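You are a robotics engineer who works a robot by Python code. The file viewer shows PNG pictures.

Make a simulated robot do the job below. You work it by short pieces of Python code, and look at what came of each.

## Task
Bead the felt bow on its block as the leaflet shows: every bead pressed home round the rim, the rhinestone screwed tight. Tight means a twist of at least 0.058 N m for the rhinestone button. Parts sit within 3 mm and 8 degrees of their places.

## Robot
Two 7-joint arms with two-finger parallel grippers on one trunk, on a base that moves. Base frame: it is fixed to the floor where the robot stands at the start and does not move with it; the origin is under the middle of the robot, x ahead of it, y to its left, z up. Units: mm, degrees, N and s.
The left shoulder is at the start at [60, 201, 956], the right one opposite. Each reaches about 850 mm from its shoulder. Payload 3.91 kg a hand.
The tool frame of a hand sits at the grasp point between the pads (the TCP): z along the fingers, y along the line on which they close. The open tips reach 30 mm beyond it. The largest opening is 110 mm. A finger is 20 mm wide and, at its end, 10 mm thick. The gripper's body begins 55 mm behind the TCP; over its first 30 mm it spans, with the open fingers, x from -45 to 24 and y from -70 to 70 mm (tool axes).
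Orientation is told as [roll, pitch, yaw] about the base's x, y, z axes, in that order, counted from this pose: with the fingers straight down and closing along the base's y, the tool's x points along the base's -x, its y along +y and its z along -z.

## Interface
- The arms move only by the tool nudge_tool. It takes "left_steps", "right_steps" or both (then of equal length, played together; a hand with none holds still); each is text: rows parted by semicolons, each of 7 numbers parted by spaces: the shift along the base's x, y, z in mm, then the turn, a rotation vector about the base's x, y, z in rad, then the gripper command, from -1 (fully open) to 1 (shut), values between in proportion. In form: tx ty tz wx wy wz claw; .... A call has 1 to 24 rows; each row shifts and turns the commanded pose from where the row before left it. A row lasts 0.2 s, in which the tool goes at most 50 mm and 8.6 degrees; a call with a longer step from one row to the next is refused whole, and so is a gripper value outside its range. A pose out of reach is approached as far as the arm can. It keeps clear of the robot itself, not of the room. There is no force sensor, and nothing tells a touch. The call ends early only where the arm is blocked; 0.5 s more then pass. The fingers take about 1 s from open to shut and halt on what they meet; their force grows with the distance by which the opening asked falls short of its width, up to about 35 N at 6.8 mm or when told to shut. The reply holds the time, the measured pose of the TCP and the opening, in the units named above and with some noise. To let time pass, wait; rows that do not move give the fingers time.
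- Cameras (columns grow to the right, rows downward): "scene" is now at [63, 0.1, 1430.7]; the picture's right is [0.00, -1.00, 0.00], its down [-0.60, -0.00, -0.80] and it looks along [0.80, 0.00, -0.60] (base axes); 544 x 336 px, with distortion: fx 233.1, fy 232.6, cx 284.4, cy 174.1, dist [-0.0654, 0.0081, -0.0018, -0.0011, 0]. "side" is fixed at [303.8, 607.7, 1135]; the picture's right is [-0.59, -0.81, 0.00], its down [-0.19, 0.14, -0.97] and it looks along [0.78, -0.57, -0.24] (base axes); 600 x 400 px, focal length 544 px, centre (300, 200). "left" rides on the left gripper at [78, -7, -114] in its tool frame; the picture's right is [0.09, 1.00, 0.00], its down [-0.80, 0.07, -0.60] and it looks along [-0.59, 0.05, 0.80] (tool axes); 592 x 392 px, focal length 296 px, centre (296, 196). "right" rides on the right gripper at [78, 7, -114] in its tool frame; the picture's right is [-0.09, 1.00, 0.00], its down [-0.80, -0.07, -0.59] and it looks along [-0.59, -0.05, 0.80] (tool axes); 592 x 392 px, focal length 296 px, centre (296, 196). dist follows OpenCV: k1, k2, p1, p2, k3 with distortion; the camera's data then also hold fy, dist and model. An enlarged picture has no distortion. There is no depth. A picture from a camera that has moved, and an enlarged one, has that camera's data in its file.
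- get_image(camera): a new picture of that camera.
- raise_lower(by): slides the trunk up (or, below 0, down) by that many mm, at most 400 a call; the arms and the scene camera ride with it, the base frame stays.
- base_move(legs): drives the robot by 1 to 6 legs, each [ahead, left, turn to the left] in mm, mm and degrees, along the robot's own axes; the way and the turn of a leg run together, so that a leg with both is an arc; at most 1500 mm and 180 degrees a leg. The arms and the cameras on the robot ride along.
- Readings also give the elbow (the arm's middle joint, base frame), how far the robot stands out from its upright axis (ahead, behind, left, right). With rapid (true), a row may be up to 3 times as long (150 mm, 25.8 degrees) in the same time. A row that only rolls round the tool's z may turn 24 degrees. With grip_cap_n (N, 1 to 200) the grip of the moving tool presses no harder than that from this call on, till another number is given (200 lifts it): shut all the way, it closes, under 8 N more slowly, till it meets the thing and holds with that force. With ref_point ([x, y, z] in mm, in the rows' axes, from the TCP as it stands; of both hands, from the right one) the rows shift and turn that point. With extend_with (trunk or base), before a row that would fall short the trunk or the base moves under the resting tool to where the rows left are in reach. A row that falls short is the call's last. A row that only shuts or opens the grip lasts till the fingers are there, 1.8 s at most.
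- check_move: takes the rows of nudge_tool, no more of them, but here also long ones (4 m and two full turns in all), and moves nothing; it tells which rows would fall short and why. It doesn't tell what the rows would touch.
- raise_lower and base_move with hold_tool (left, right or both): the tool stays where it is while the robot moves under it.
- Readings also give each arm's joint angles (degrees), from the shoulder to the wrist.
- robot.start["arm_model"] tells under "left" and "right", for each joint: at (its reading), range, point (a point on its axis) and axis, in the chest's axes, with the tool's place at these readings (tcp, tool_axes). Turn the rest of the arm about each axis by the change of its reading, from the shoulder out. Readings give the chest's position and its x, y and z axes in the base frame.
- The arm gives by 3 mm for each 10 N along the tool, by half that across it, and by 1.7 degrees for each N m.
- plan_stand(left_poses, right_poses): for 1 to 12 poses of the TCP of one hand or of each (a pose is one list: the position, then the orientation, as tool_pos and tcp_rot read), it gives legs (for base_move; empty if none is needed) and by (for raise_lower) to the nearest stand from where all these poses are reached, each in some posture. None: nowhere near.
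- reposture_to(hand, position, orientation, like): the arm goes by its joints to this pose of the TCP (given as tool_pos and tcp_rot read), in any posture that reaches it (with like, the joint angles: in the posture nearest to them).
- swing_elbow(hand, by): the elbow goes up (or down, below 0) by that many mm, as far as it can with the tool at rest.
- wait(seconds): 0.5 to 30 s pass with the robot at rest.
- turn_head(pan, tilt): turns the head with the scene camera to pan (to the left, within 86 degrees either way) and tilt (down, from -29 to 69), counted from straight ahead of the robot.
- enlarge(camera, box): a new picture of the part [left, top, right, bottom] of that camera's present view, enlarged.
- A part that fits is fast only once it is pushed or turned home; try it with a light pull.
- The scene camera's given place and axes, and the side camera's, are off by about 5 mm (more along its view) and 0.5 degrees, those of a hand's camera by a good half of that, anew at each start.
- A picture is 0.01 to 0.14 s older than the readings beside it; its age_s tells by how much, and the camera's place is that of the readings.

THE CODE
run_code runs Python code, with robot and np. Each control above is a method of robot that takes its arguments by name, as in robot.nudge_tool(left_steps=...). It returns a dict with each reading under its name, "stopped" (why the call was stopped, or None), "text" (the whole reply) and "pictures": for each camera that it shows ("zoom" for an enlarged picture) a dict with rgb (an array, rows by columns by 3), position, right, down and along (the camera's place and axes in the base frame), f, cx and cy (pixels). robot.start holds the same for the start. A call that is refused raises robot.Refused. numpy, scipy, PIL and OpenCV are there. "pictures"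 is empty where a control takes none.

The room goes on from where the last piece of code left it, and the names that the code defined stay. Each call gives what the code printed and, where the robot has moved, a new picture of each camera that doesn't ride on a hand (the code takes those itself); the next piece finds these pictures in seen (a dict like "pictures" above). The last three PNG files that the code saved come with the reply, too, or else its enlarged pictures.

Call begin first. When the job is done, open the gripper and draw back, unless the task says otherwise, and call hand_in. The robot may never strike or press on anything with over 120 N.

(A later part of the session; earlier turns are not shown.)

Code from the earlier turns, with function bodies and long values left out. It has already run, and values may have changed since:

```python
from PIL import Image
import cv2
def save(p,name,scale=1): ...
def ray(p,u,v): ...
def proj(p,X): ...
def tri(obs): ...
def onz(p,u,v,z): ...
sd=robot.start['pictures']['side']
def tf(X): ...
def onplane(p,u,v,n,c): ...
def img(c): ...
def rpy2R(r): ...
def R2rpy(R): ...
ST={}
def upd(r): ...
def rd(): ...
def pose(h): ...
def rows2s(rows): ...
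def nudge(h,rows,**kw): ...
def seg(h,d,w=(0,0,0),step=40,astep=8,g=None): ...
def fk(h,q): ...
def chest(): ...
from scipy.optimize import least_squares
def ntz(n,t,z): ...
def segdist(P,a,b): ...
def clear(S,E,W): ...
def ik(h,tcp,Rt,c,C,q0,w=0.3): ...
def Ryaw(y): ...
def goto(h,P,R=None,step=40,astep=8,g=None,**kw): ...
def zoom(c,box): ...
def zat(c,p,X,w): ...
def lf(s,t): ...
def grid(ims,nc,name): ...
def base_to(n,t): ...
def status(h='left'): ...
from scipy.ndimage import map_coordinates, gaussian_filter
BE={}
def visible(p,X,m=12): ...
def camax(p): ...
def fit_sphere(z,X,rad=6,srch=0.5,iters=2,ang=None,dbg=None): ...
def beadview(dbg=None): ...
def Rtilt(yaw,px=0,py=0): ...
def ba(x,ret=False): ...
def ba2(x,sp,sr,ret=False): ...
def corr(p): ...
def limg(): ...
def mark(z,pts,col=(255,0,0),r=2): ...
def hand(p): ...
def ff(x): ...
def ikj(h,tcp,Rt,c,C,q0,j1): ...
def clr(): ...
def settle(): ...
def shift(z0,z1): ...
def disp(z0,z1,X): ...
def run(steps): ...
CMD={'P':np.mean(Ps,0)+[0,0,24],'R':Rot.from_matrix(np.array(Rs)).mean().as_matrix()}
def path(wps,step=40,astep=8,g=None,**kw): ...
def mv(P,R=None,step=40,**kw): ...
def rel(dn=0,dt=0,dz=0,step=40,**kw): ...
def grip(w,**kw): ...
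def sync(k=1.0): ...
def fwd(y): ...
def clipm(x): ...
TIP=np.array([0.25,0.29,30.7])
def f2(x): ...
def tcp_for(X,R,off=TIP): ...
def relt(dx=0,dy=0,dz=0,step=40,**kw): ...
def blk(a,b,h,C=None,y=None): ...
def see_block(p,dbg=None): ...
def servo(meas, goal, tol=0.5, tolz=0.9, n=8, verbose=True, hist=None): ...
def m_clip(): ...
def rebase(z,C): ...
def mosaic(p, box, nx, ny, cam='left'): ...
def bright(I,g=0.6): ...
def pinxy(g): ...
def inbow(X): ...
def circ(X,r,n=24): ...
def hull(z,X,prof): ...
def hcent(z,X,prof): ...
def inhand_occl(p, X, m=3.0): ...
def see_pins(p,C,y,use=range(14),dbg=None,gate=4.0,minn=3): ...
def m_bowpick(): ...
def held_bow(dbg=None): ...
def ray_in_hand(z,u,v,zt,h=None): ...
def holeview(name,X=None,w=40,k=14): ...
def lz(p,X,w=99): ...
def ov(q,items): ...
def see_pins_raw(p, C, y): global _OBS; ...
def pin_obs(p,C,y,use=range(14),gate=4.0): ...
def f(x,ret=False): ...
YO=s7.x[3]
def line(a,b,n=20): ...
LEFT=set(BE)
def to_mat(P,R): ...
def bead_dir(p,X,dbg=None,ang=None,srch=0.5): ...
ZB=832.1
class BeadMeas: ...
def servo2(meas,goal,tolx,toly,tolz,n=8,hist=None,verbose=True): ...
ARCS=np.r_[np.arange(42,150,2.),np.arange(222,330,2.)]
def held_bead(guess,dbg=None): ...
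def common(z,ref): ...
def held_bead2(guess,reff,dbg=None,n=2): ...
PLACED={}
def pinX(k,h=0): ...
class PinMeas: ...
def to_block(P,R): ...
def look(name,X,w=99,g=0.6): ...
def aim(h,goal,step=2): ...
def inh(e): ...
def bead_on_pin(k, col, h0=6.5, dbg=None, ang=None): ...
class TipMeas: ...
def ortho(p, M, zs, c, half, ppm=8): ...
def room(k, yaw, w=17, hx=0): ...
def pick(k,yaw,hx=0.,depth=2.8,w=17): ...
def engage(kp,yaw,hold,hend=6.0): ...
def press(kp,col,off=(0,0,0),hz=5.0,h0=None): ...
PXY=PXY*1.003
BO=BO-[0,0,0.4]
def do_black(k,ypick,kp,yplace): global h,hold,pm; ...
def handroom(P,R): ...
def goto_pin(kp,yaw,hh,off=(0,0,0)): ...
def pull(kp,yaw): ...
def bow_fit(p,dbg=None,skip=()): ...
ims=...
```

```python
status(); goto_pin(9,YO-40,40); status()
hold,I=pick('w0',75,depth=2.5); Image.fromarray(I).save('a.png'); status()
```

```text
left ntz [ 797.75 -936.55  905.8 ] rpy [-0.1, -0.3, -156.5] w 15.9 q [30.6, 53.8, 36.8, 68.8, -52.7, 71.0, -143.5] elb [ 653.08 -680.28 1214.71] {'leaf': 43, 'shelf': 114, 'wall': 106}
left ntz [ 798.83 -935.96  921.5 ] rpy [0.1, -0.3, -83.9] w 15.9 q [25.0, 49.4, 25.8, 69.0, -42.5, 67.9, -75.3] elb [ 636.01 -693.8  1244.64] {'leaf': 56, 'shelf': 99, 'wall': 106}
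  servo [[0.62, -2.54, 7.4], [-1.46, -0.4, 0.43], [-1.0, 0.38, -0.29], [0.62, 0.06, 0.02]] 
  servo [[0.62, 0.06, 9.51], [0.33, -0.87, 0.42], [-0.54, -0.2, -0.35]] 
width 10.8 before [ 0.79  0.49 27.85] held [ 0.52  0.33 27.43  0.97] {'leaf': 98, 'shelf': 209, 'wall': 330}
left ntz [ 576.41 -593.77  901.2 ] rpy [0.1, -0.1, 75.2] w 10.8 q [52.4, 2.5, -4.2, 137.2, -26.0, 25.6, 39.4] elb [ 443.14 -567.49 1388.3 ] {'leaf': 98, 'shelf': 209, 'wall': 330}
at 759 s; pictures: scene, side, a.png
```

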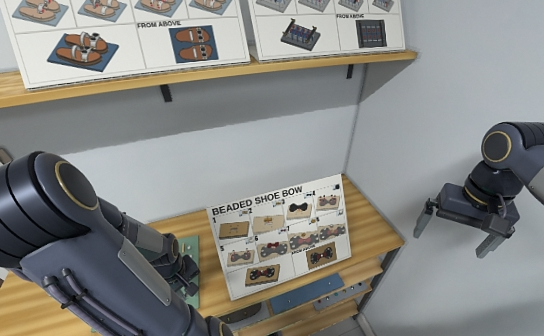

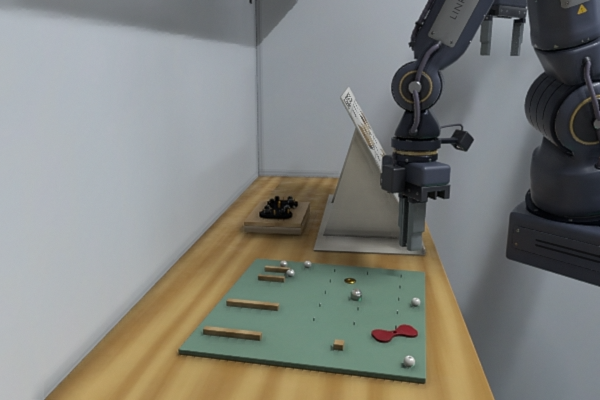

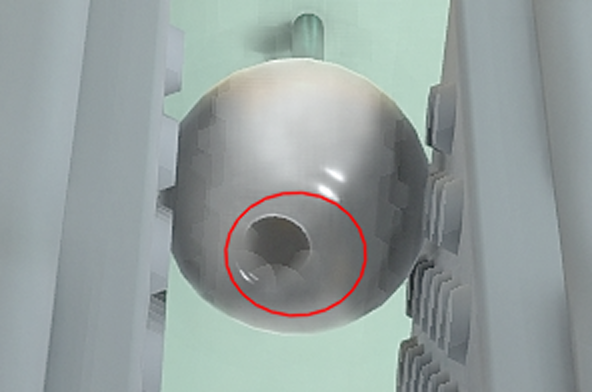

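```python
def engage(kp,yaw,hold,hend=6.0,dmouth=(0,0,0),goalxy=(0,0)):
    R=Ryaw(yaw); he=hold+np.array(dmouth); to_block(tcp_for(pinX(kp,26),R,he),R); pm=PinMeas(kp,he); print(clr(),ST['left_joint angles'])
    g=R@np.array([goalxy[0],goalxy[1],0])
    e,h,ok=servo2(pm,g+[0,0,18],0.9,0.9,1.2); e,h,ok=servo2(pm,g+[0,0,14.6],0.55,0.55,0.9,hist=h,n=10)
    if not ok and np.abs(inh(e-g)[:2]).max()>0.9: raise RuntimeError('not aligned over pin')
    if len(h)<4: aim(h,g+[0,0,15.4]); h.append(pm()-CMD['P'])
    b0=held_bead(hold)[0]; aim(h,g+[0,0,max(hend,11)]); e=pm(); b1=held_bead(hold)[0]; print('  at',inh(e),'bead shift',b1-b0,pm.log[-1]); ims=look(None,pinX(kp,10))
    if np.abs(b1-b0).max()>0.45 or e[2]>12.6: return False,h,pm,ims
    h.append(e-CMD['P'])
    if hend<11: aim(h,g+[0,0,hend]); e=pm(); b1=held_bead(hold)[0]; print('  at',inh(e),'bead shift',b1-b0)
    return True,h,pm,ims
kp=10; ok,h,pm,ims=engage(kp,YO+90,hold,hend=9.0,dmouth=(0,0.65,0)); print(ok); grid(ims+look(None,pinX(kp,10),g=0.8),2,'a.png')
```

```text
{'leaf': 53, 'shelf': 104, 'wall': 88} [17.1, 51.4, 9.1, 63.6, -30.2, 64.2, 46.4]
  servo [[-4.36, 0.71, 8.16], [-0.66, -0.83, -0.3]] 
  servo [[-0.68, -0.81, 3.06], [0.25, -0.52, 0.05]] 
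  at [-0.27  0.62 11.44] bead shift [0. 0. 0.] ([1, 8], 0.0)
  at [-0.31  0.27  8.49] bead shift [-0. -0.  0.]
True
at 772 s; pictures: scene, side, a.png
```

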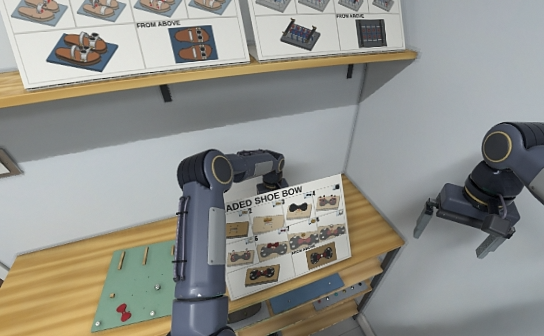

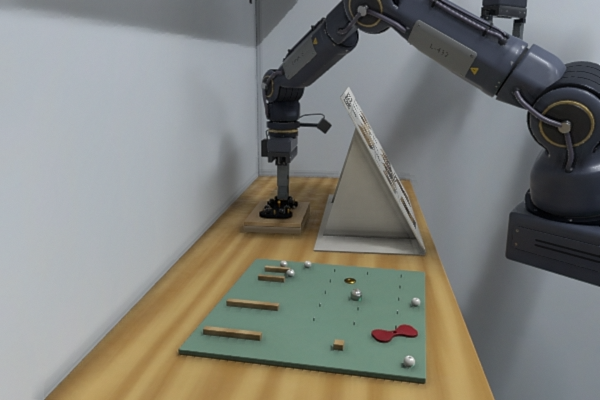

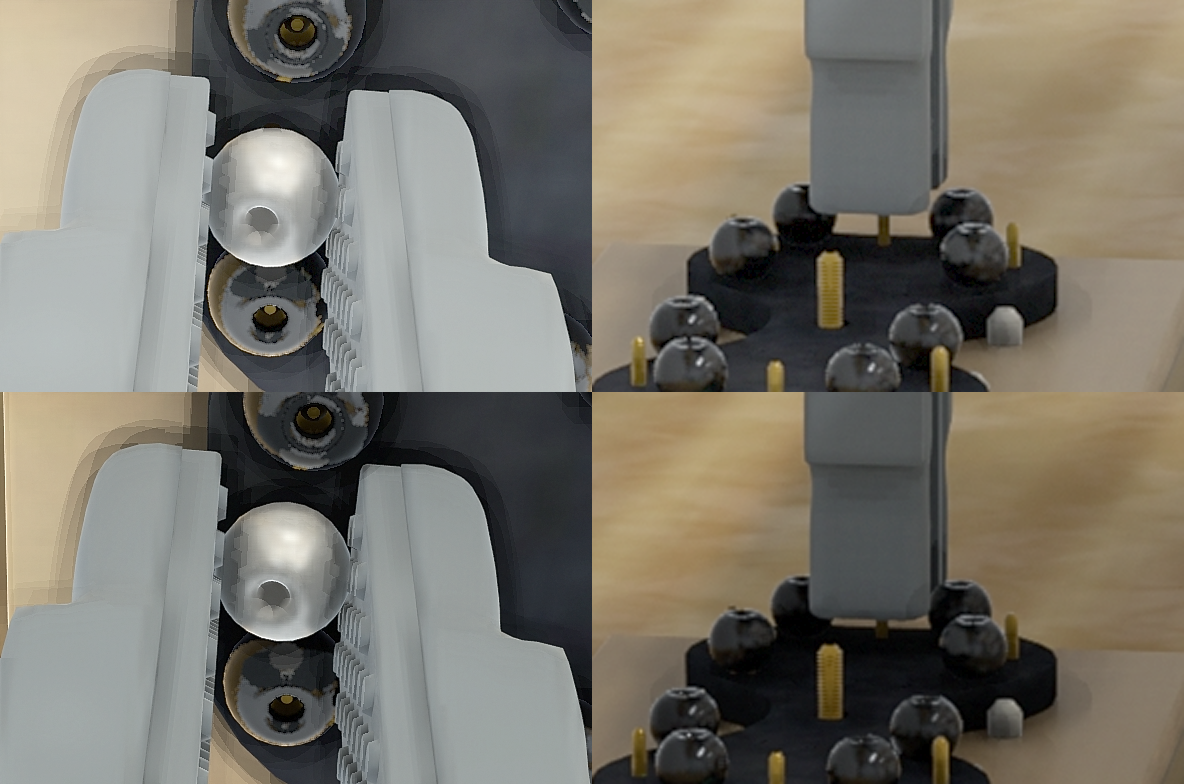

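```python
grip(15); settle(); ims=look(None,pinX(kp,10),g=0.8); b=bead_on_pin(kp,'w',5.5,ang=ARCS); print(b)
if b[0]<7 and b[1]<0.8: ims+=press(kp,'w')
grid(ims,2,'a.png')
```

```text
(np.float64(4.5), 0.17, np.float64(6.0), np.float64(0.95))
  servo [[-0.38, -1.11, 3.25], [0.31, 0.05, -0.44]] 
  pressed: tips at [-1.11 -0.15  9.01] asked 5.0 ([1, 8], 0.01)
  bead (np.float64(4.65), 0.03, np.float64(5.99), np.float64(1.0))
at 783 s; pictures: scene, side, a.png
```

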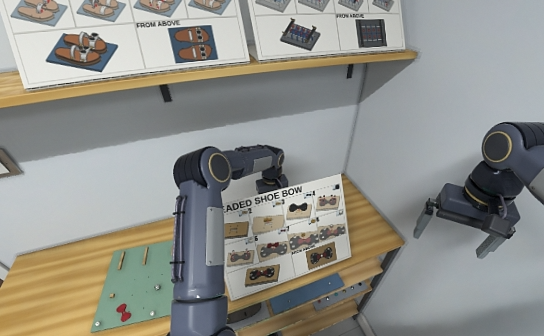

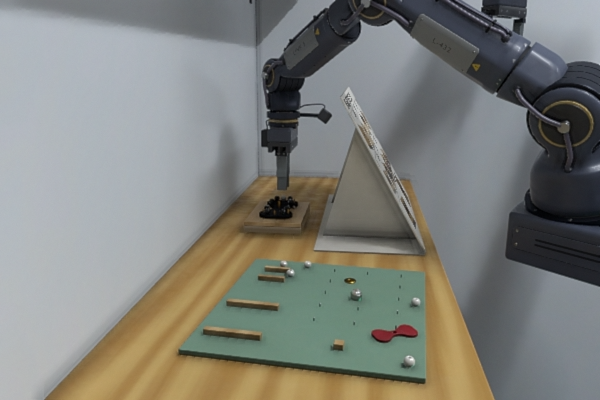

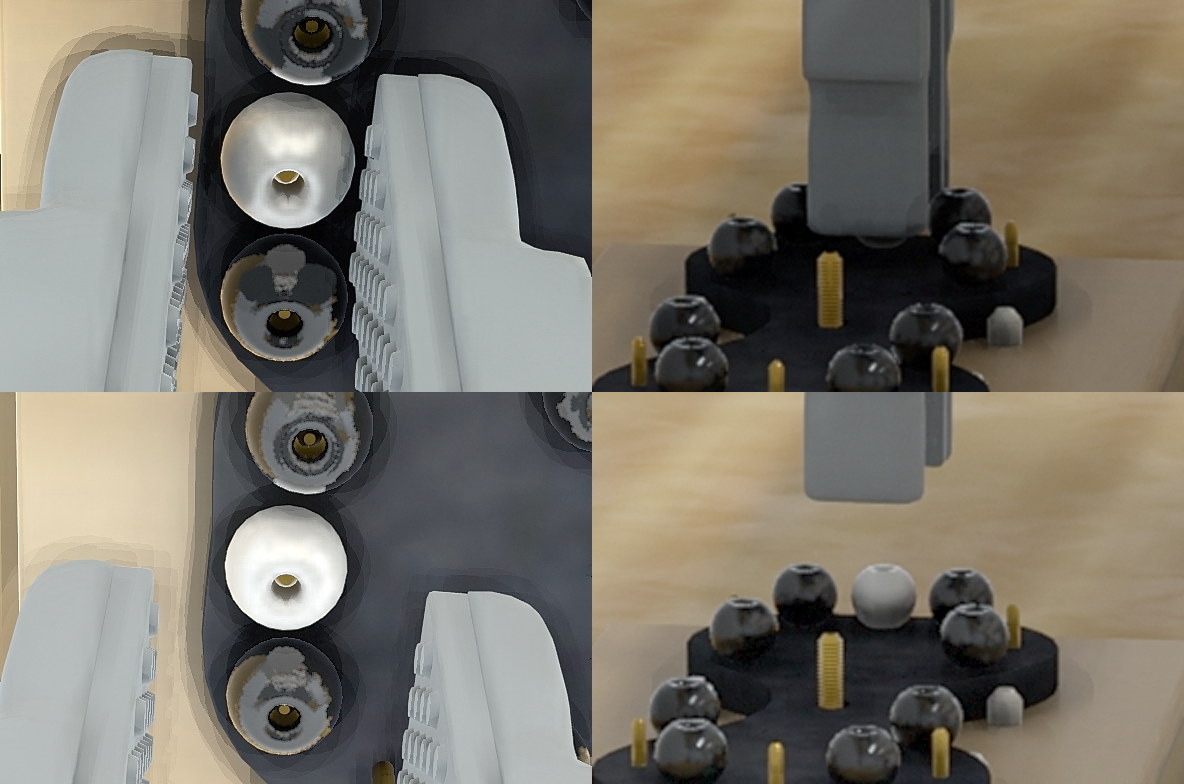

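```python
PLACED[10]=('w',4.65)
ys=list(range(-120,121,15)); print('  ',ys)
for k in sorted(LEFT):
    print(k,'0',[int(round(min(room(k,y),20))) for y in ys]); print(k,'7',[int(round(min(room(k,y,hx=7),20))) for y in ys])
def held_tilt(hold):
    # axis of a white bead from the dark bore's entrance
    p=limg(); Ph,Rh=hand(p); z=lz(p,Ph+Rh@hold); c=proj(z,Ph+Rh@(hold-[0,0,4.4])); G=cv2.GaussianBlur(cv2.cvtColor(z['rgb'],cv2.COLOR_RGB2GRAY).astype('float32'),(0,0),1)
    r=1.45*z['f']/((Ph+Rh@hold-z['position'])@z['along']); best=None; a=np.radians(np.arange(170,371,8.))
    for du in np.arange(-18,18.1,0.5):
        for dv in np.arange(-18,18.1,0.5):
            f_=lambda rr: map_coordinates(G,[c[1]+dv+rr*0.9*np.sin(a)-.5,c[0]+du+rr*np.cos(a)-.5],order=1)
            s_=np.mean(f_(r+2)-f_(r-2))
            if best is None or s_>best[0]: best=(s_,du,dv)
    X=ray_in_hand(z,c[0]+best[1],c[1]+best[2],hold[2]-4.4); return (X-hold)[:2]/4.4,best[0]
hold,I=pick('w4',-50,depth=2.5); Image.fromarray(I).save('a.png'); tl,q=held_tilt(hold); print(np.degrees(tl),q)
```

```text
[-120, -105, -90, -75, -60, -45, -30, -15, 0, 15, 30, 45, 60, 75, 90, 105, 120]
w1 0 [6, 3, 5, 6, 4, 4, 9, 13, 15, 15, 14, 11, 6, 3, 5, 6, 4]
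w1 7 [13, 8, 6, 6, 4, 1, 2, 6, 8, 9, 7, 4, -1, 3, 5, 6, 7]
w2 0 [20, 20, 20, 20, 20, 20, 20, 20, 20, 20, 20, 20, 20, 20, 20, 20, 20]
w2 7 [20, 20, 20, 20, 20, 20, 20, 20, 20, 20, 20, 20, 20, 20, 20, 20, 20]
w3 0 [17, 18, 14, 10, 10, 12, 11, 10, 11, 12, 11, 13, 17, 18, 14, 10, 10]
w3 7 [20, 18, 19, 16, 13, 12, 12, 9, 6, 7, 9, 7, 10, 11, 7, 6, 9]
w4 0 [-3, -3, -3, 0, 5, 7, 2, -1, -3, -3, -3, -2, -3, -3, -3, 0, 5]
w4 7 [-2, 0, 3, 6, 9, 12, 9, 4, 1, -1, -2, -3, -3, -3, -3, -3, -2]
w5 0 [-3, -3, -3, -3, -3, 1, 2, 1, -1, -2, -3, -3, -3, -3, -3, -3, -3]
w5 7 [-3, -3, -3, -3, -3, -3, -3, -1, -3, -3, -3, -3, -3, -3, -3, -1, 3]
  servo [[1.14, 1.34, 6.48], [-0.91, -0.95, 0.98], [-0.58, 0.18, 0.45]] 
  servo [[-0.56, 0.17, 9.99], [0.37, -1.08, -0.29], [0.19, 0.09, 0.26]] 
width 10.6 before [ 0.06  0.2  28.46] held [ 0.24  0.31 29.16  0.91] {'leaf': 75, 'shelf': 118, 'wall': 138}
[-3.29 -0.86] 36.269924
at 798 s; pictures: scene, side, a.png
```

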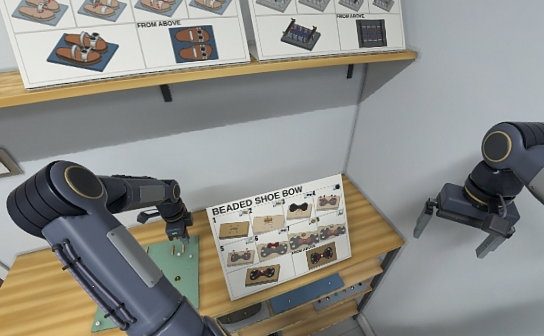

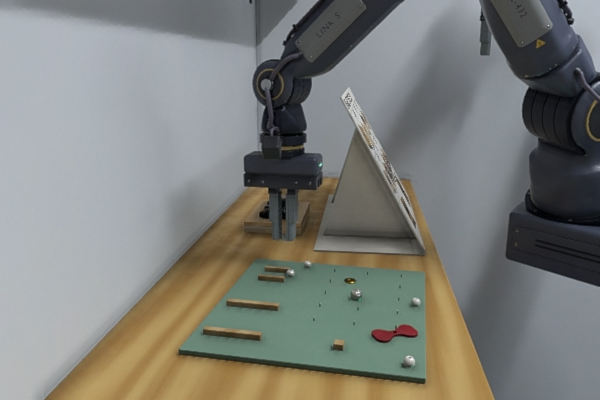

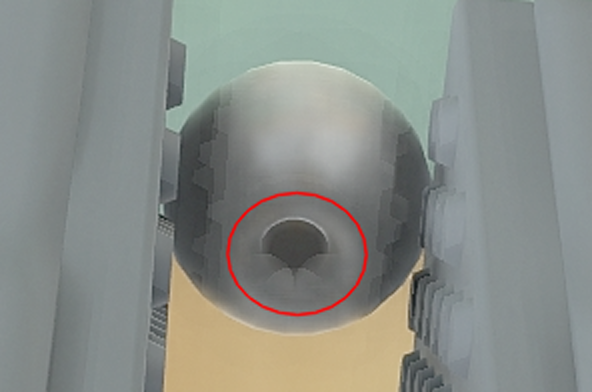

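```python
kp=3; ok,h,pm,ims=engage(kp,YO+90,hold,hend=8.7); print(ok)
if ok:
    ims=look(None,pinX(kp,10),g=0.8); grip(15); settle(); b=bead_on_pin(kp,'w',5.0,ang=ARCS); print(b)
    if b[0]<7 and b[1]<0.8: ims+=press(kp,'w'); PLACED[kp]=('w',4.65)
grid(ims,2,'a.png')
```

```text
{'leaf': 60, 'shelf': 91, 'wall': 92} [28.7, 39.7, 9.2, 79.8, -29.9, 56.7, 38.7]
  servo [[1.03, 1.81, 7.72], [-0.64, -0.16, 0.33]] 
  servo [[-0.64, -0.16, 3.73], [-0.74, -0.18, 0.16], [-0.02, 0.24, 0.08]] 
  at [ 0.29 -0.6  10.9 ] bead shift [-0.  0.  0.] ([1, 8, 10], 0.31)
  at [-0.47 -0.4   8.92] bead shift [-0.  0.  0.]
True
(np.float64(4.6), 0.13, np.float64(5.99), np.float64(0.99))
  servo [[-1.11, -0.09, 2.52], [-0.34, 0.36, 0.28]] 
  pressed: tips at [ 0.46 -0.34  9.  ] asked 5.0 ([1, 8, 10], 0.55)
  bead (np.float64(4.61), 0.08, np.float64(5.99), np.float64(1.0))
at 819 s; pictures: scene, side, a.png
```

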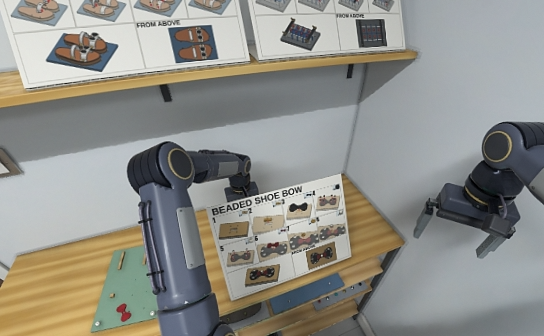

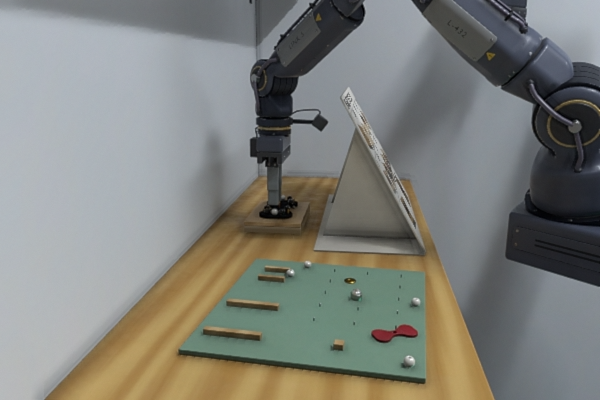

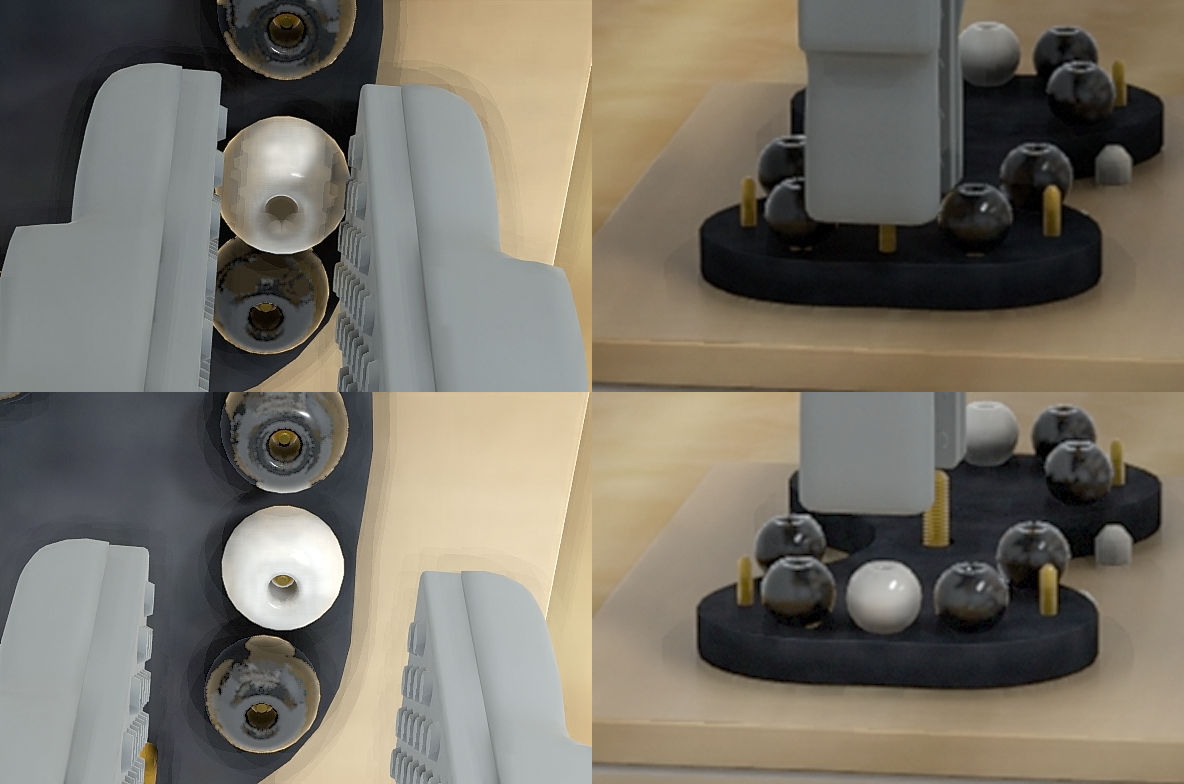

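```python
hold,I=pick('w2',50,hx=7.0,depth=2.5); tl,q=held_tilt(hold); print(np.degrees(tl),q)
p=limg(); Ph,Rh=hand(p); grid([I,bright(lz(p,Ph+Rh@hold)['rgb'],0.8)],2,'a.png')
```

```text
servo [[2.57, -1.0, 8.03], [-1.64, 1.71, -0.57], [-1.19, 1.06, -0.23], [-0.15, 1.07, 0.5], [-0.03, -0.35, 0.25]] 
  servo [[-0.01, -0.35, 9.8], [-0.07, -0.01, -0.97], [-0.85, -0.26, 0.5], [1.48, 0.11, -0.04], [-0.47, -0.17, 0.17]] 
width 10.6 before [ 7.72  0.46 28.37] held [ 7.36  0.29 27.77  0.98] {'leaf': 236, 'shelf': 191, 'wall': 300}
[-0.24 -2.72] 50.90297
at 840 s; pictures: scene, side, a.png
```

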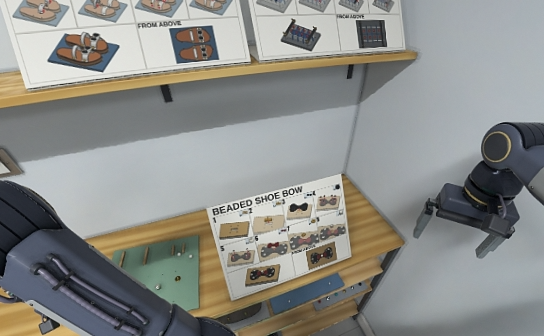

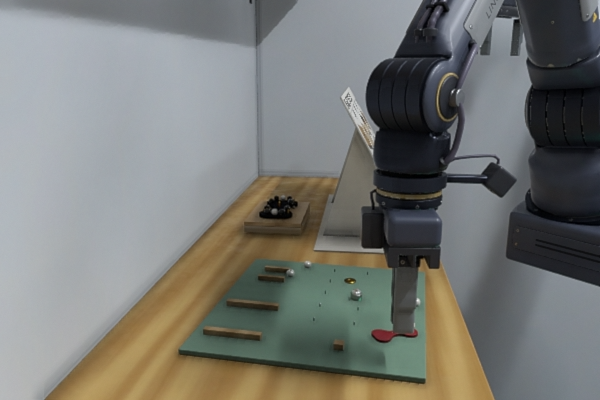

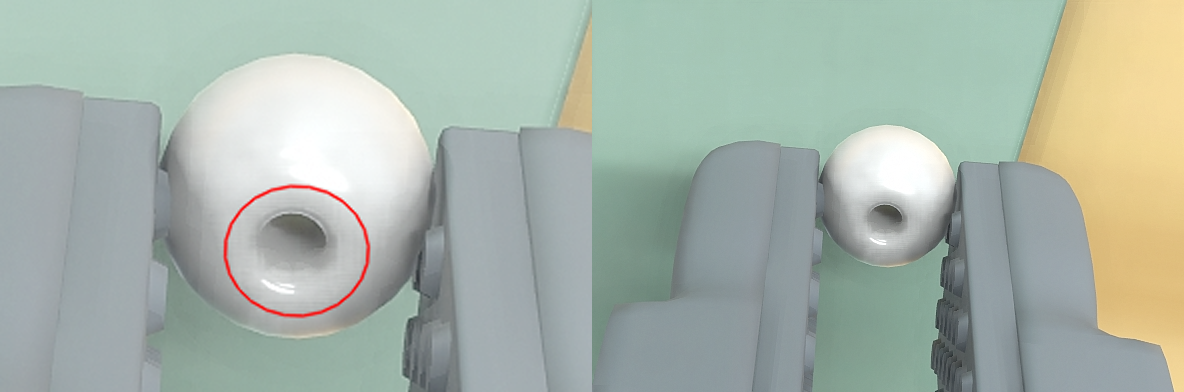

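```python
kp=5; ok,h,pm,ims=engage(kp,YO+103,hold,hend=9.8,dmouth=(0,0.15,0),goalxy=(-0.3,0)); print(ok); grid(ims+look(None,pinX(kp,10),g=0.8),2,'a.png')
```

```text
{'leaf': 69, 'shelf': 94, 'wall': 60} [27.3, 44.6, 8.1, 69.5, -28.2, 61.2, 48.8]
  servo [[0.57, 0.37, 9.6], [1.27, 1.1, -0.44], [-0.43, 0.4, -0.43]] 
  servo [[-0.42, 0.4, 2.97], [-0.0, -0.36, -0.1]] 
  at [-0.5  -0.37 11.06] bead shift [-0.    0.01  0.  ] ([1, 12, 10, 3], 0.41)
  at [ 0.31 -0.22  9.92] bead shift [-0.01  0.01  0.  ]
True
at 853 s; pictures: scene, side, a.png
```

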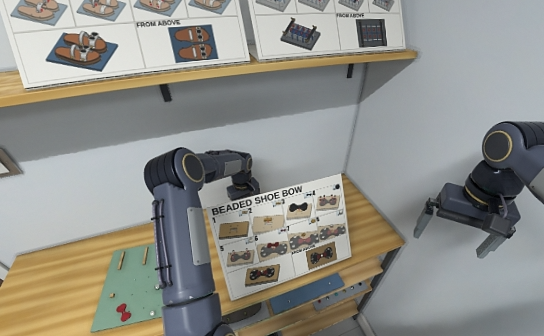

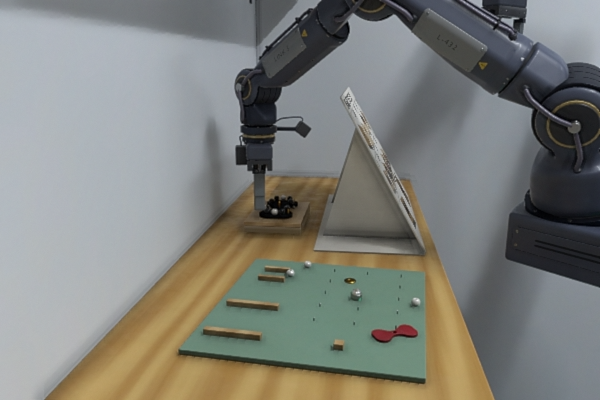

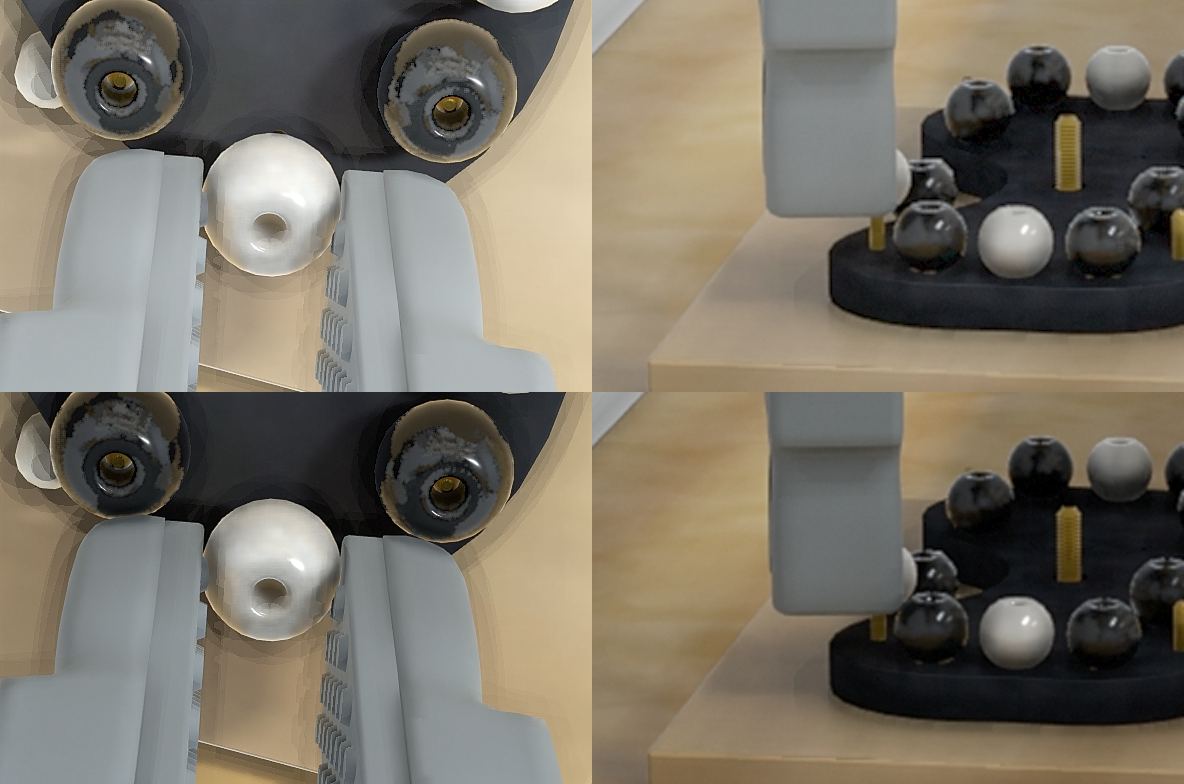

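```python
def finish_white(kp,off=(3,0,0)):
    grip(14); settle(); ims=look(None,pinX(kp,10),g=0.8); b=bead_on_pin(kp,'w',5.0,ang=ARCS); print(b)
    if b[0]<6 and b[1]<0.8: ims+=press(kp,'w',off=off); PLACED[kp]=('w',4.65)
    else: print('NOT DOWN')
    return ims
grid(finish_white(kp),2,'a.png')
```

```text
(np.float64(4.2), 0.03, np.float64(6.0), np.float64(1.0))
  servo [[-4.03, -0.72, 2.91], [0.55, -0.02, 0.65]] 
  pressed: tips at [-0.62  0.68  9.44] asked 5.0 ([1, 12, 10, 3], 0.79)
  bead (np.float64(4.45), 0.01, np.float64(5.99), np.float64(1.0))
at 865 s; pictures: scene, side, a.png
```

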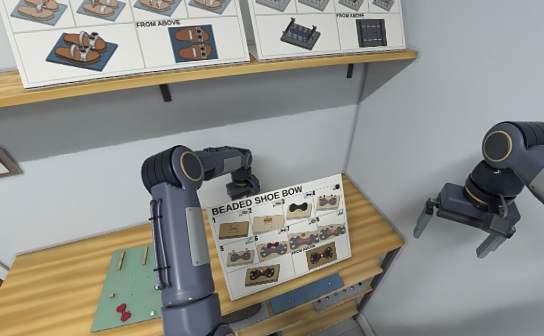

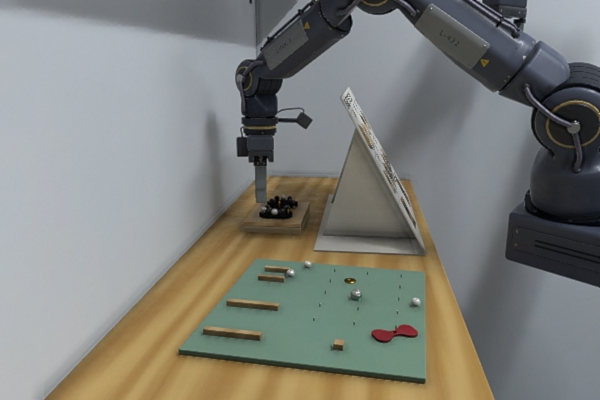

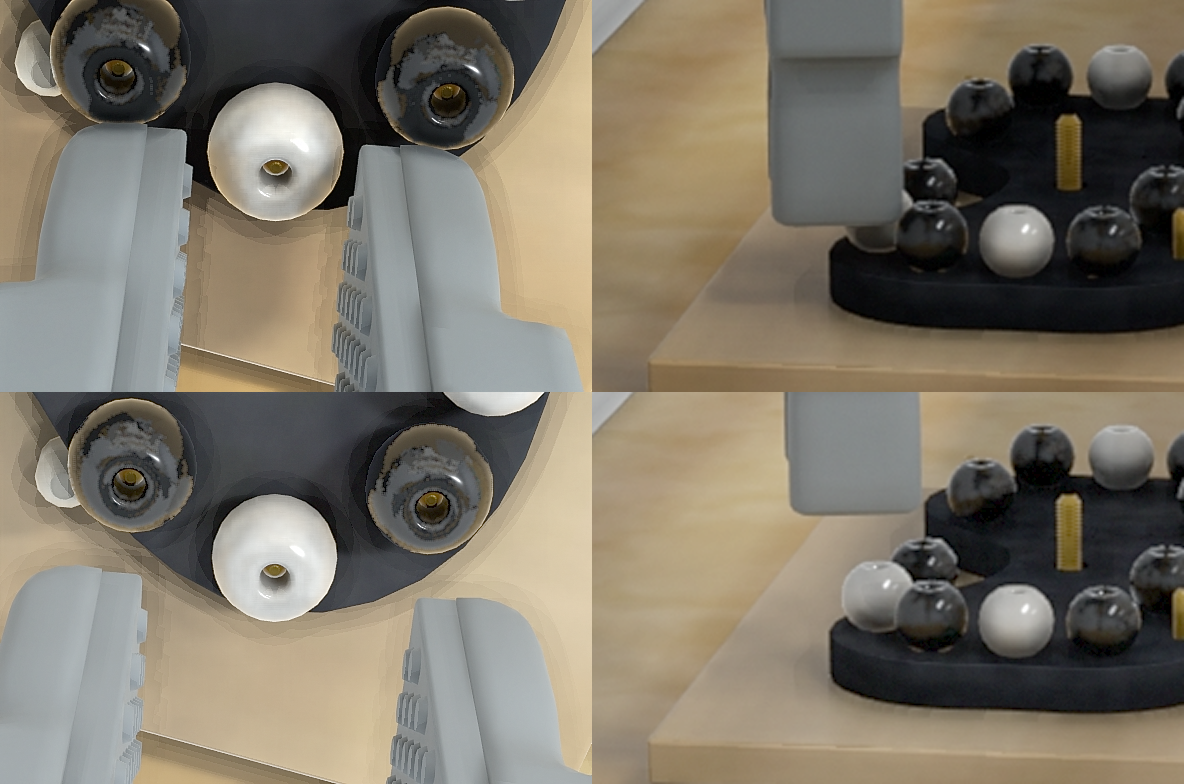

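```python
_=press(5,'w',off=(5.5,0,0)); PLACED[5]=('w',4.6)
hold,I=pick('w3',-20,hx=7.0,depth=2.5); tl,q=held_tilt(hold); print(np.degrees(tl),q)
def dm(tl): return (-(tl[0]+np.radians(1.5))*3.5,-tl[1]*3.5,0)
def hend_for(hold):
    dist=8.0+0.3-(10.0-hold[0]); return max(8.8,4.65+np.sqrt(max(36-dist**2,0))+(30.7-hold[2])+0.2)
print(dm(tl),hend_for(hold)); Image.fromarray(I).save('a.png')
```

```text
servo [[1.05, 0.96, 1.86], [0.14, 0.43, 0.95]] 
  pressed: tips at [ 0.81 -1.3   9.49] asked 5.0 ([1, 12, 10, 3], 0.66)
  bead (np.float64(4.5), 0.01, np.float64(5.99), np.float64(1.0))
  servo [[1.72, 2.2, 4.22], [0.41, 0.96, 0.44], [-0.22, 0.49, -0.62]] 
  servo [[-0.25, 0.5, 8.81], [0.44, 1.52, -0.18], [-0.34, 0.79, -0.94], [-0.22, -0.2, 0.27]] 
width 10.6 before [ 7.47  0.49 28.46] held [ 7.    0.28 29.29  1.  ] {'leaf': 51, 'shelf': 127, 'wall': 174}
[-1.8   0.16] 42.463726
(np.float64(0.018571440323315286), np.float64(-0.009561353133514248), 0) 9.065765079964715
at 890 s; pictures: scene, side, a.png
```

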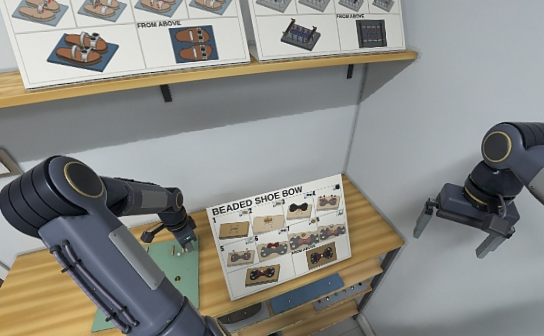

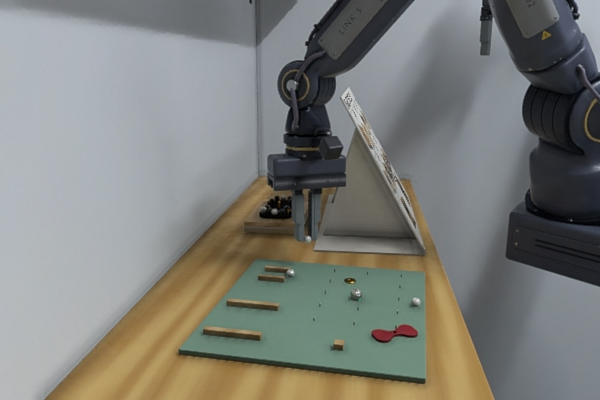

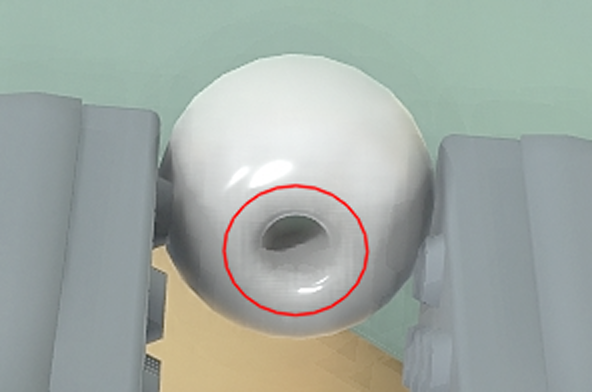

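```python
status(); kp=8; ok,h,pm,ims=engage(kp,YO-77,hold,hend=9.3,dmouth=dm(tl),goalxy=(-0.3,0)); print(ok); status(); grid(look(None,pinX(kp,10),g=0.8),2,'a.png')
```

```text
left ntz [ 732.77 -612.93  902.8 ] rpy [0.0, -0.4, -19.9] w 10.6 q [67.5, 20.7, 23.1, 106.7, -31.8, 43.2, -46.5] elb [ 529.77 -534.02 1334.7 ] {'leaf': 51, 'shelf': 127, 'wall': 174}
{'leaf': 39, 'shelf': 108, 'wall': 124} [34.1, 51.3, 39.8, 75.6, -54.4, 69.1, -104.6]
  servo [[-0.37, -2.58, 8.67], [-0.18, 0.1, 0.09]] 
  servo [[-0.18, 0.11, 3.5], [1.18, 0.38, 0.13], [0.32, -0.14, -0.02]] 
  at [ 0.21 -0.15 10.28] bead shift [-0.   -0.01  0.  ] ([1, 12, 10, 3], 0.56)
  at [-0.01 -0.12  9.53] bead shift [-0.   -0.01  0.  ]
True
left ntz [ 782.25 -925.55  891.4 ] rpy [0.3, -0.3, -120.7] w 10.6 q [33.9, 53.2, 38.7, 75.2, -55.3, 67.6, -104.4] elb [ 654.48 -665.26 1213.33] {'leaf': 29, 'shelf': 114, 'wall': 122}
at 901 s; pictures: scene, side, a.png
```

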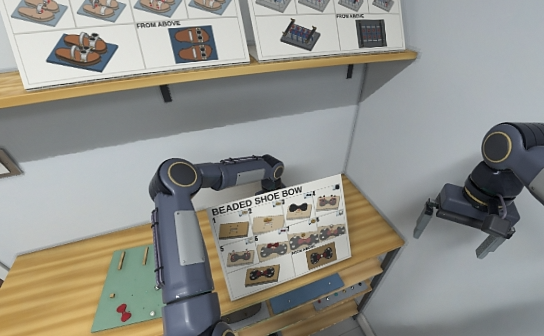

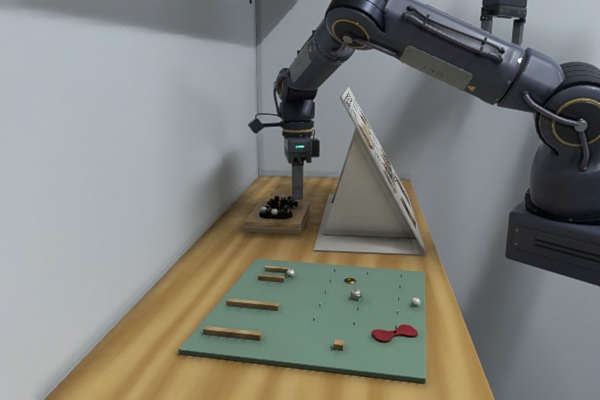

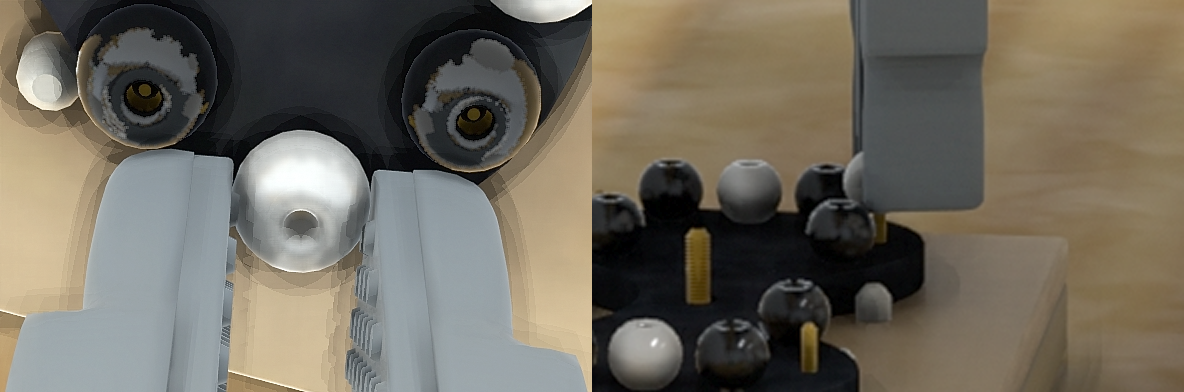

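```python
ims=finish_white(kp,off=(5.5,0,0)); grid(ims,2,'a.png')
if kp in PLACED:
    goto_pin(10,YO,45); status(); upd(robot.swing_elbow(hand='left',by=20)); status(); sync()
    hold,I=pick('w1',5,hx=7.0,depth=2.6); tl,q=held_tilt(hold); print(np.degrees(tl),q,dm(tl),hend_for(hold)); Image.fromarray(I).save('b.png'); status()
```

```text
(np.float64(4.11), 0.02, np.float64(6.01), np.float64(1.0))
  servo [[-1.29, -0.03, 2.5], [-0.19, 0.5, 0.06]] 
  pressed: tips at [-0.81  0.55  9.34] asked 5.0 ([1, 12, 10, 3], 0.67)
  bead (np.float64(4.47), 0.02, np.float64(5.99), np.float64(1.0))
left ntz [ 813.03 -936.57  927.5 ] rpy [-0.1, -0.3, -43.5] w 22.0 q [25.6, 51.2, 27.9, 64.4, -44.1, 70.9, -36.4] elb [ 639.81 -697.25 1235.03] {'leaf': 62, 'shelf': 104, 'wall': 93}
left ntz [ 813.03 -936.71  927.6 ] rpy [0.0, -0.3, -43.5] w 22.0 q [21.2, 49.9, 18.7, 64.5, -36.9, 68.0, -39.6] elb [ 631.23 -710.76 1249.66] {'leaf': 65, 'shelf': 99, 'wall': 92}
  servo [[2.89, -1.9, 3.63], [-0.73, -1.12, 0.56], [-0.26, 0.0, -0.05]] 
  servo [[-0.26, 0.01, 9.44], [-0.51, 0.77, -0.09], [-0.31, -0.37, -0.79], [-0.24, -0.36, -0.62], [-0.18, -0.16, -0.36]] 
width 10.6 before [ 7.42  0.45 27.74] held [ 6.88  0.26 26.44  0.91] {'leaf': 180, 'shelf': 204, 'wall': 325}
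[ 0.21 -4.38] 48.818806 (np.float64(-0.10463825330374363), np.float64(0.26765061110395105), 0) 12.138939977091871
left ntz [ 581.24 -491.98  903.5 ] rpy [0.1, 0.0, 4.9] w 10.6 q [77.7, 4.5, -1.3, 128.2, -7.8, 27.7, -69.2] elb [ 450.08 -555.28 1384.21] {'leaf': 180, 'shelf': 204, 'wall': 325}
at 933 s; pictures: scene, side, a.png, b.png
```

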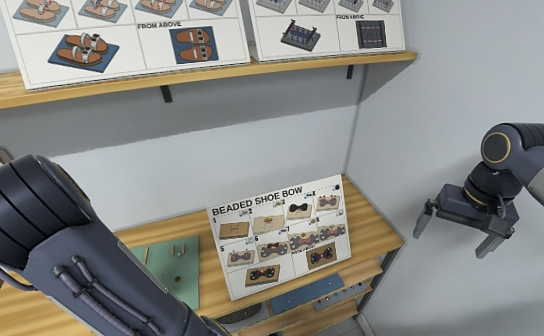

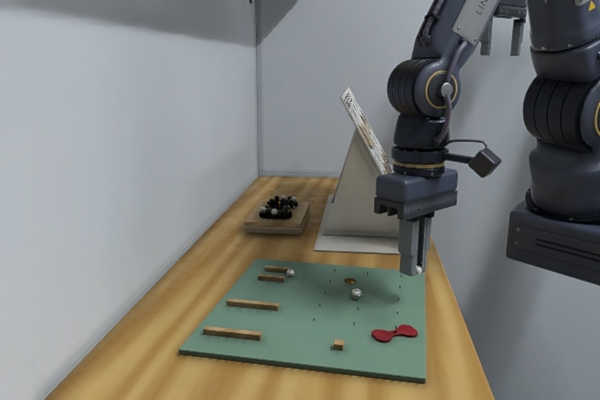

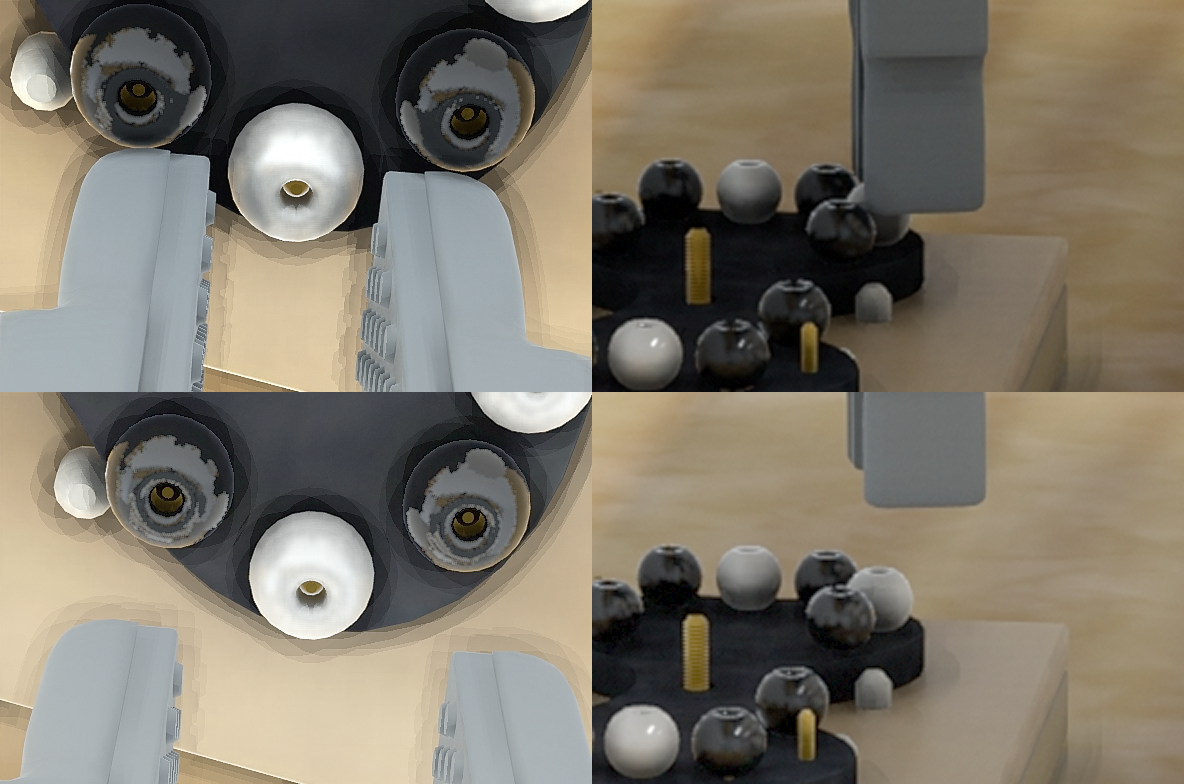

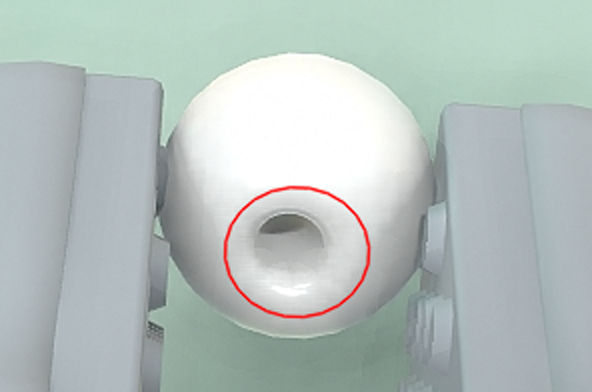

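```python
class BeadMeasW:
    def __init__(s,k,hold): s.k=k; s.hold=np.array(hold,float); s.log=[]
    def __call__(s):
        p=limg(); Ph,Rh=hand(p); z,f_=bead_dir(p,BE[s.k],ang=ARCS if ST['left_width']<14 else None); d,al,q=f_
        if q<0.7: raise RuntimeError('bad bead fit %.2f'%q)
        X=p['position']+d*5.975/np.sin(al); s.X=X; s.inhand=Rh.T@(X-Ph); s.log.append((round(X[2],1),round(q,2)))
        if abs(X[2]-ZB)>4: raise RuntimeError('bead height %.1f'%X[2])
        return Ph+Rh@s.hold-X
def grab_white(k,hx=7.3,depth=2.2,w=17,start_high=True):
    hold=TIP+[hx,0,-depth]; bm=BeadMeasW(k,hold); h=None
    if start_high: e,h,ok=servo2(bm,[0,0,9.5],0.9,0.8,1.5)
    for tr in range(4):
        e,h,ok=servo2(bm,[0,0,0],0.45,0.35,0.55,hist=h,n=12)
        if abs(inh(e)[1])>0.7 or abs(inh(e)[0])>0.8 or abs(e[2])>0.8: continue
        grip(0,grip_cap_n=15); wd=ST['left_width']; hb=held_bead2(bm.inhand,5.975); print('width',wd,'held',hb,'hend',hend_for(hb[:3]),bm.log[-1])
        if 9.5<wd<12 and hend_for(hb[:3])<10.1 and hb[2]<29.6 and hb[0]<8.6: break
        grip(w); settle(); h=None
    else: raise RuntimeError('no good grip')
    rel(dz=4,step=2); rel(dz=39,step=15); settle(); LEFT.discard(k); hb=held_bead2(hb[:3],5.975); print('held',hb)
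    p=limg(); Ph,Rh=hand(p); return hb[:3],bright(lz(p,Ph+Rh@hb[:3])['rgb'],0.9)
R=CMD['R']; sync(0.7); mv(tcp_for(BE['w1']+[0,0,6],R,hold),step=12); sync(0.6); mv(tcp_for(BE['w1']+[0,0,2],R,hold),step=3); sync(0.4); mv(tcp_for(BE['w1']+[0,0,-0.5],R,hold),step=1.5); settle(); print(pose('left')[0]+R@hold-BE['w1'],held_bead2(hold,5.975))
grip(17); settle(); LEFT.add('w1'); bm=BeadMeasW('w1',hold); print(bm(),bm.log); BE['w1'][:2]=bm.X[:2]
p=limg(); save(lz(p,BE['w1']),'a.png')
```

```text
[-1.2   0.22 -0.03] [ 6.91  0.25 26.35  1.  ]
[ 0.72 -0.47 -0.74] [(np.float64(832.6), np.float64(1.0))]
at 938 s; pictures: scene, side, a.png
```

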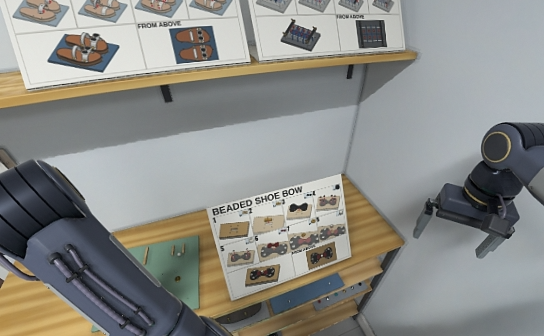

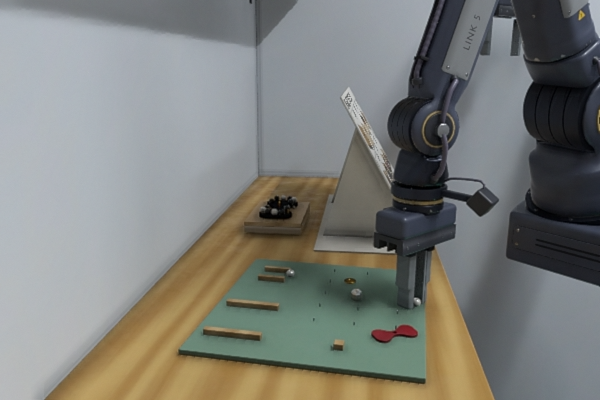

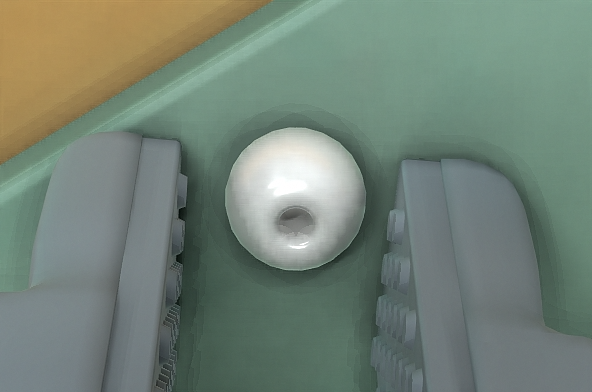

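```python
rel(dz=1.5,step=2); settle(); hold,I=grab_white('w1',start_high=False); tl,q=held_tilt(hold); print(np.degrees(tl),q,dm(tl),hend_for(hold))
kp=12; ok,h,pm,ims=engage(kp,YO+77,hold,hend=hend_for(hold),dmouth=dm(tl),goalxy=(-0.3,0)); print(ok); status(); grid([I,ims[0]]+look(None,pinX(kp,10),g=0.8),2,'a.png')
```

```text
servo [[-0.62, -0.77, -2.46], [-0.26, -0.48, 0.37], [-0.17, -0.29, -0.38]] 
width 10.4 held [ 7.57  0.23 27.17  1.  ] hend 9.614079897439584 (np.float64(832.4), np.float64(1.0))
held [ 7.48  0.26 27.4   0.88]
[ 0.52 -7.7 ] 46.244366 (np.float64(-0.12329619221942931), np.float64(0.4704281303592997), 0) 9.771807774074242
{'leaf': 58, 'shelf': 110, 'wall': 62} [17.3, 53.8, 5.9, 57.1, -26.7, 66.2, 28.3]
  servo [[0.64, -2.31, 7.35], [-1.1, -1.18, -1.05], [-0.24, -0.11, -0.03]] 
  servo [[-0.24, -0.11, 3.37], [-0.3, -0.14, 0.37]] 
  at [-0.67 -0.44 11.47] bead shift [0. 0. 0.] ([10, 3, 5, 8], 0.17)
  at [-0.27 -0.41  9.97] bead shift [0.   0.01 0.  ]
True
left ntz [ 847.51 -928.77  890.  ] rpy [0.2, -0.1, 33.4] w 10.4 q [17.9, 55.2, 5.6, 57.1, -26.8, 64.7, 28.2] elb [ 634.71 -738.8  1227.62] {'leaf': 49, 'shelf': 113, 'wall': 60}
at 957 s; pictures: scene, side, a.png
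```

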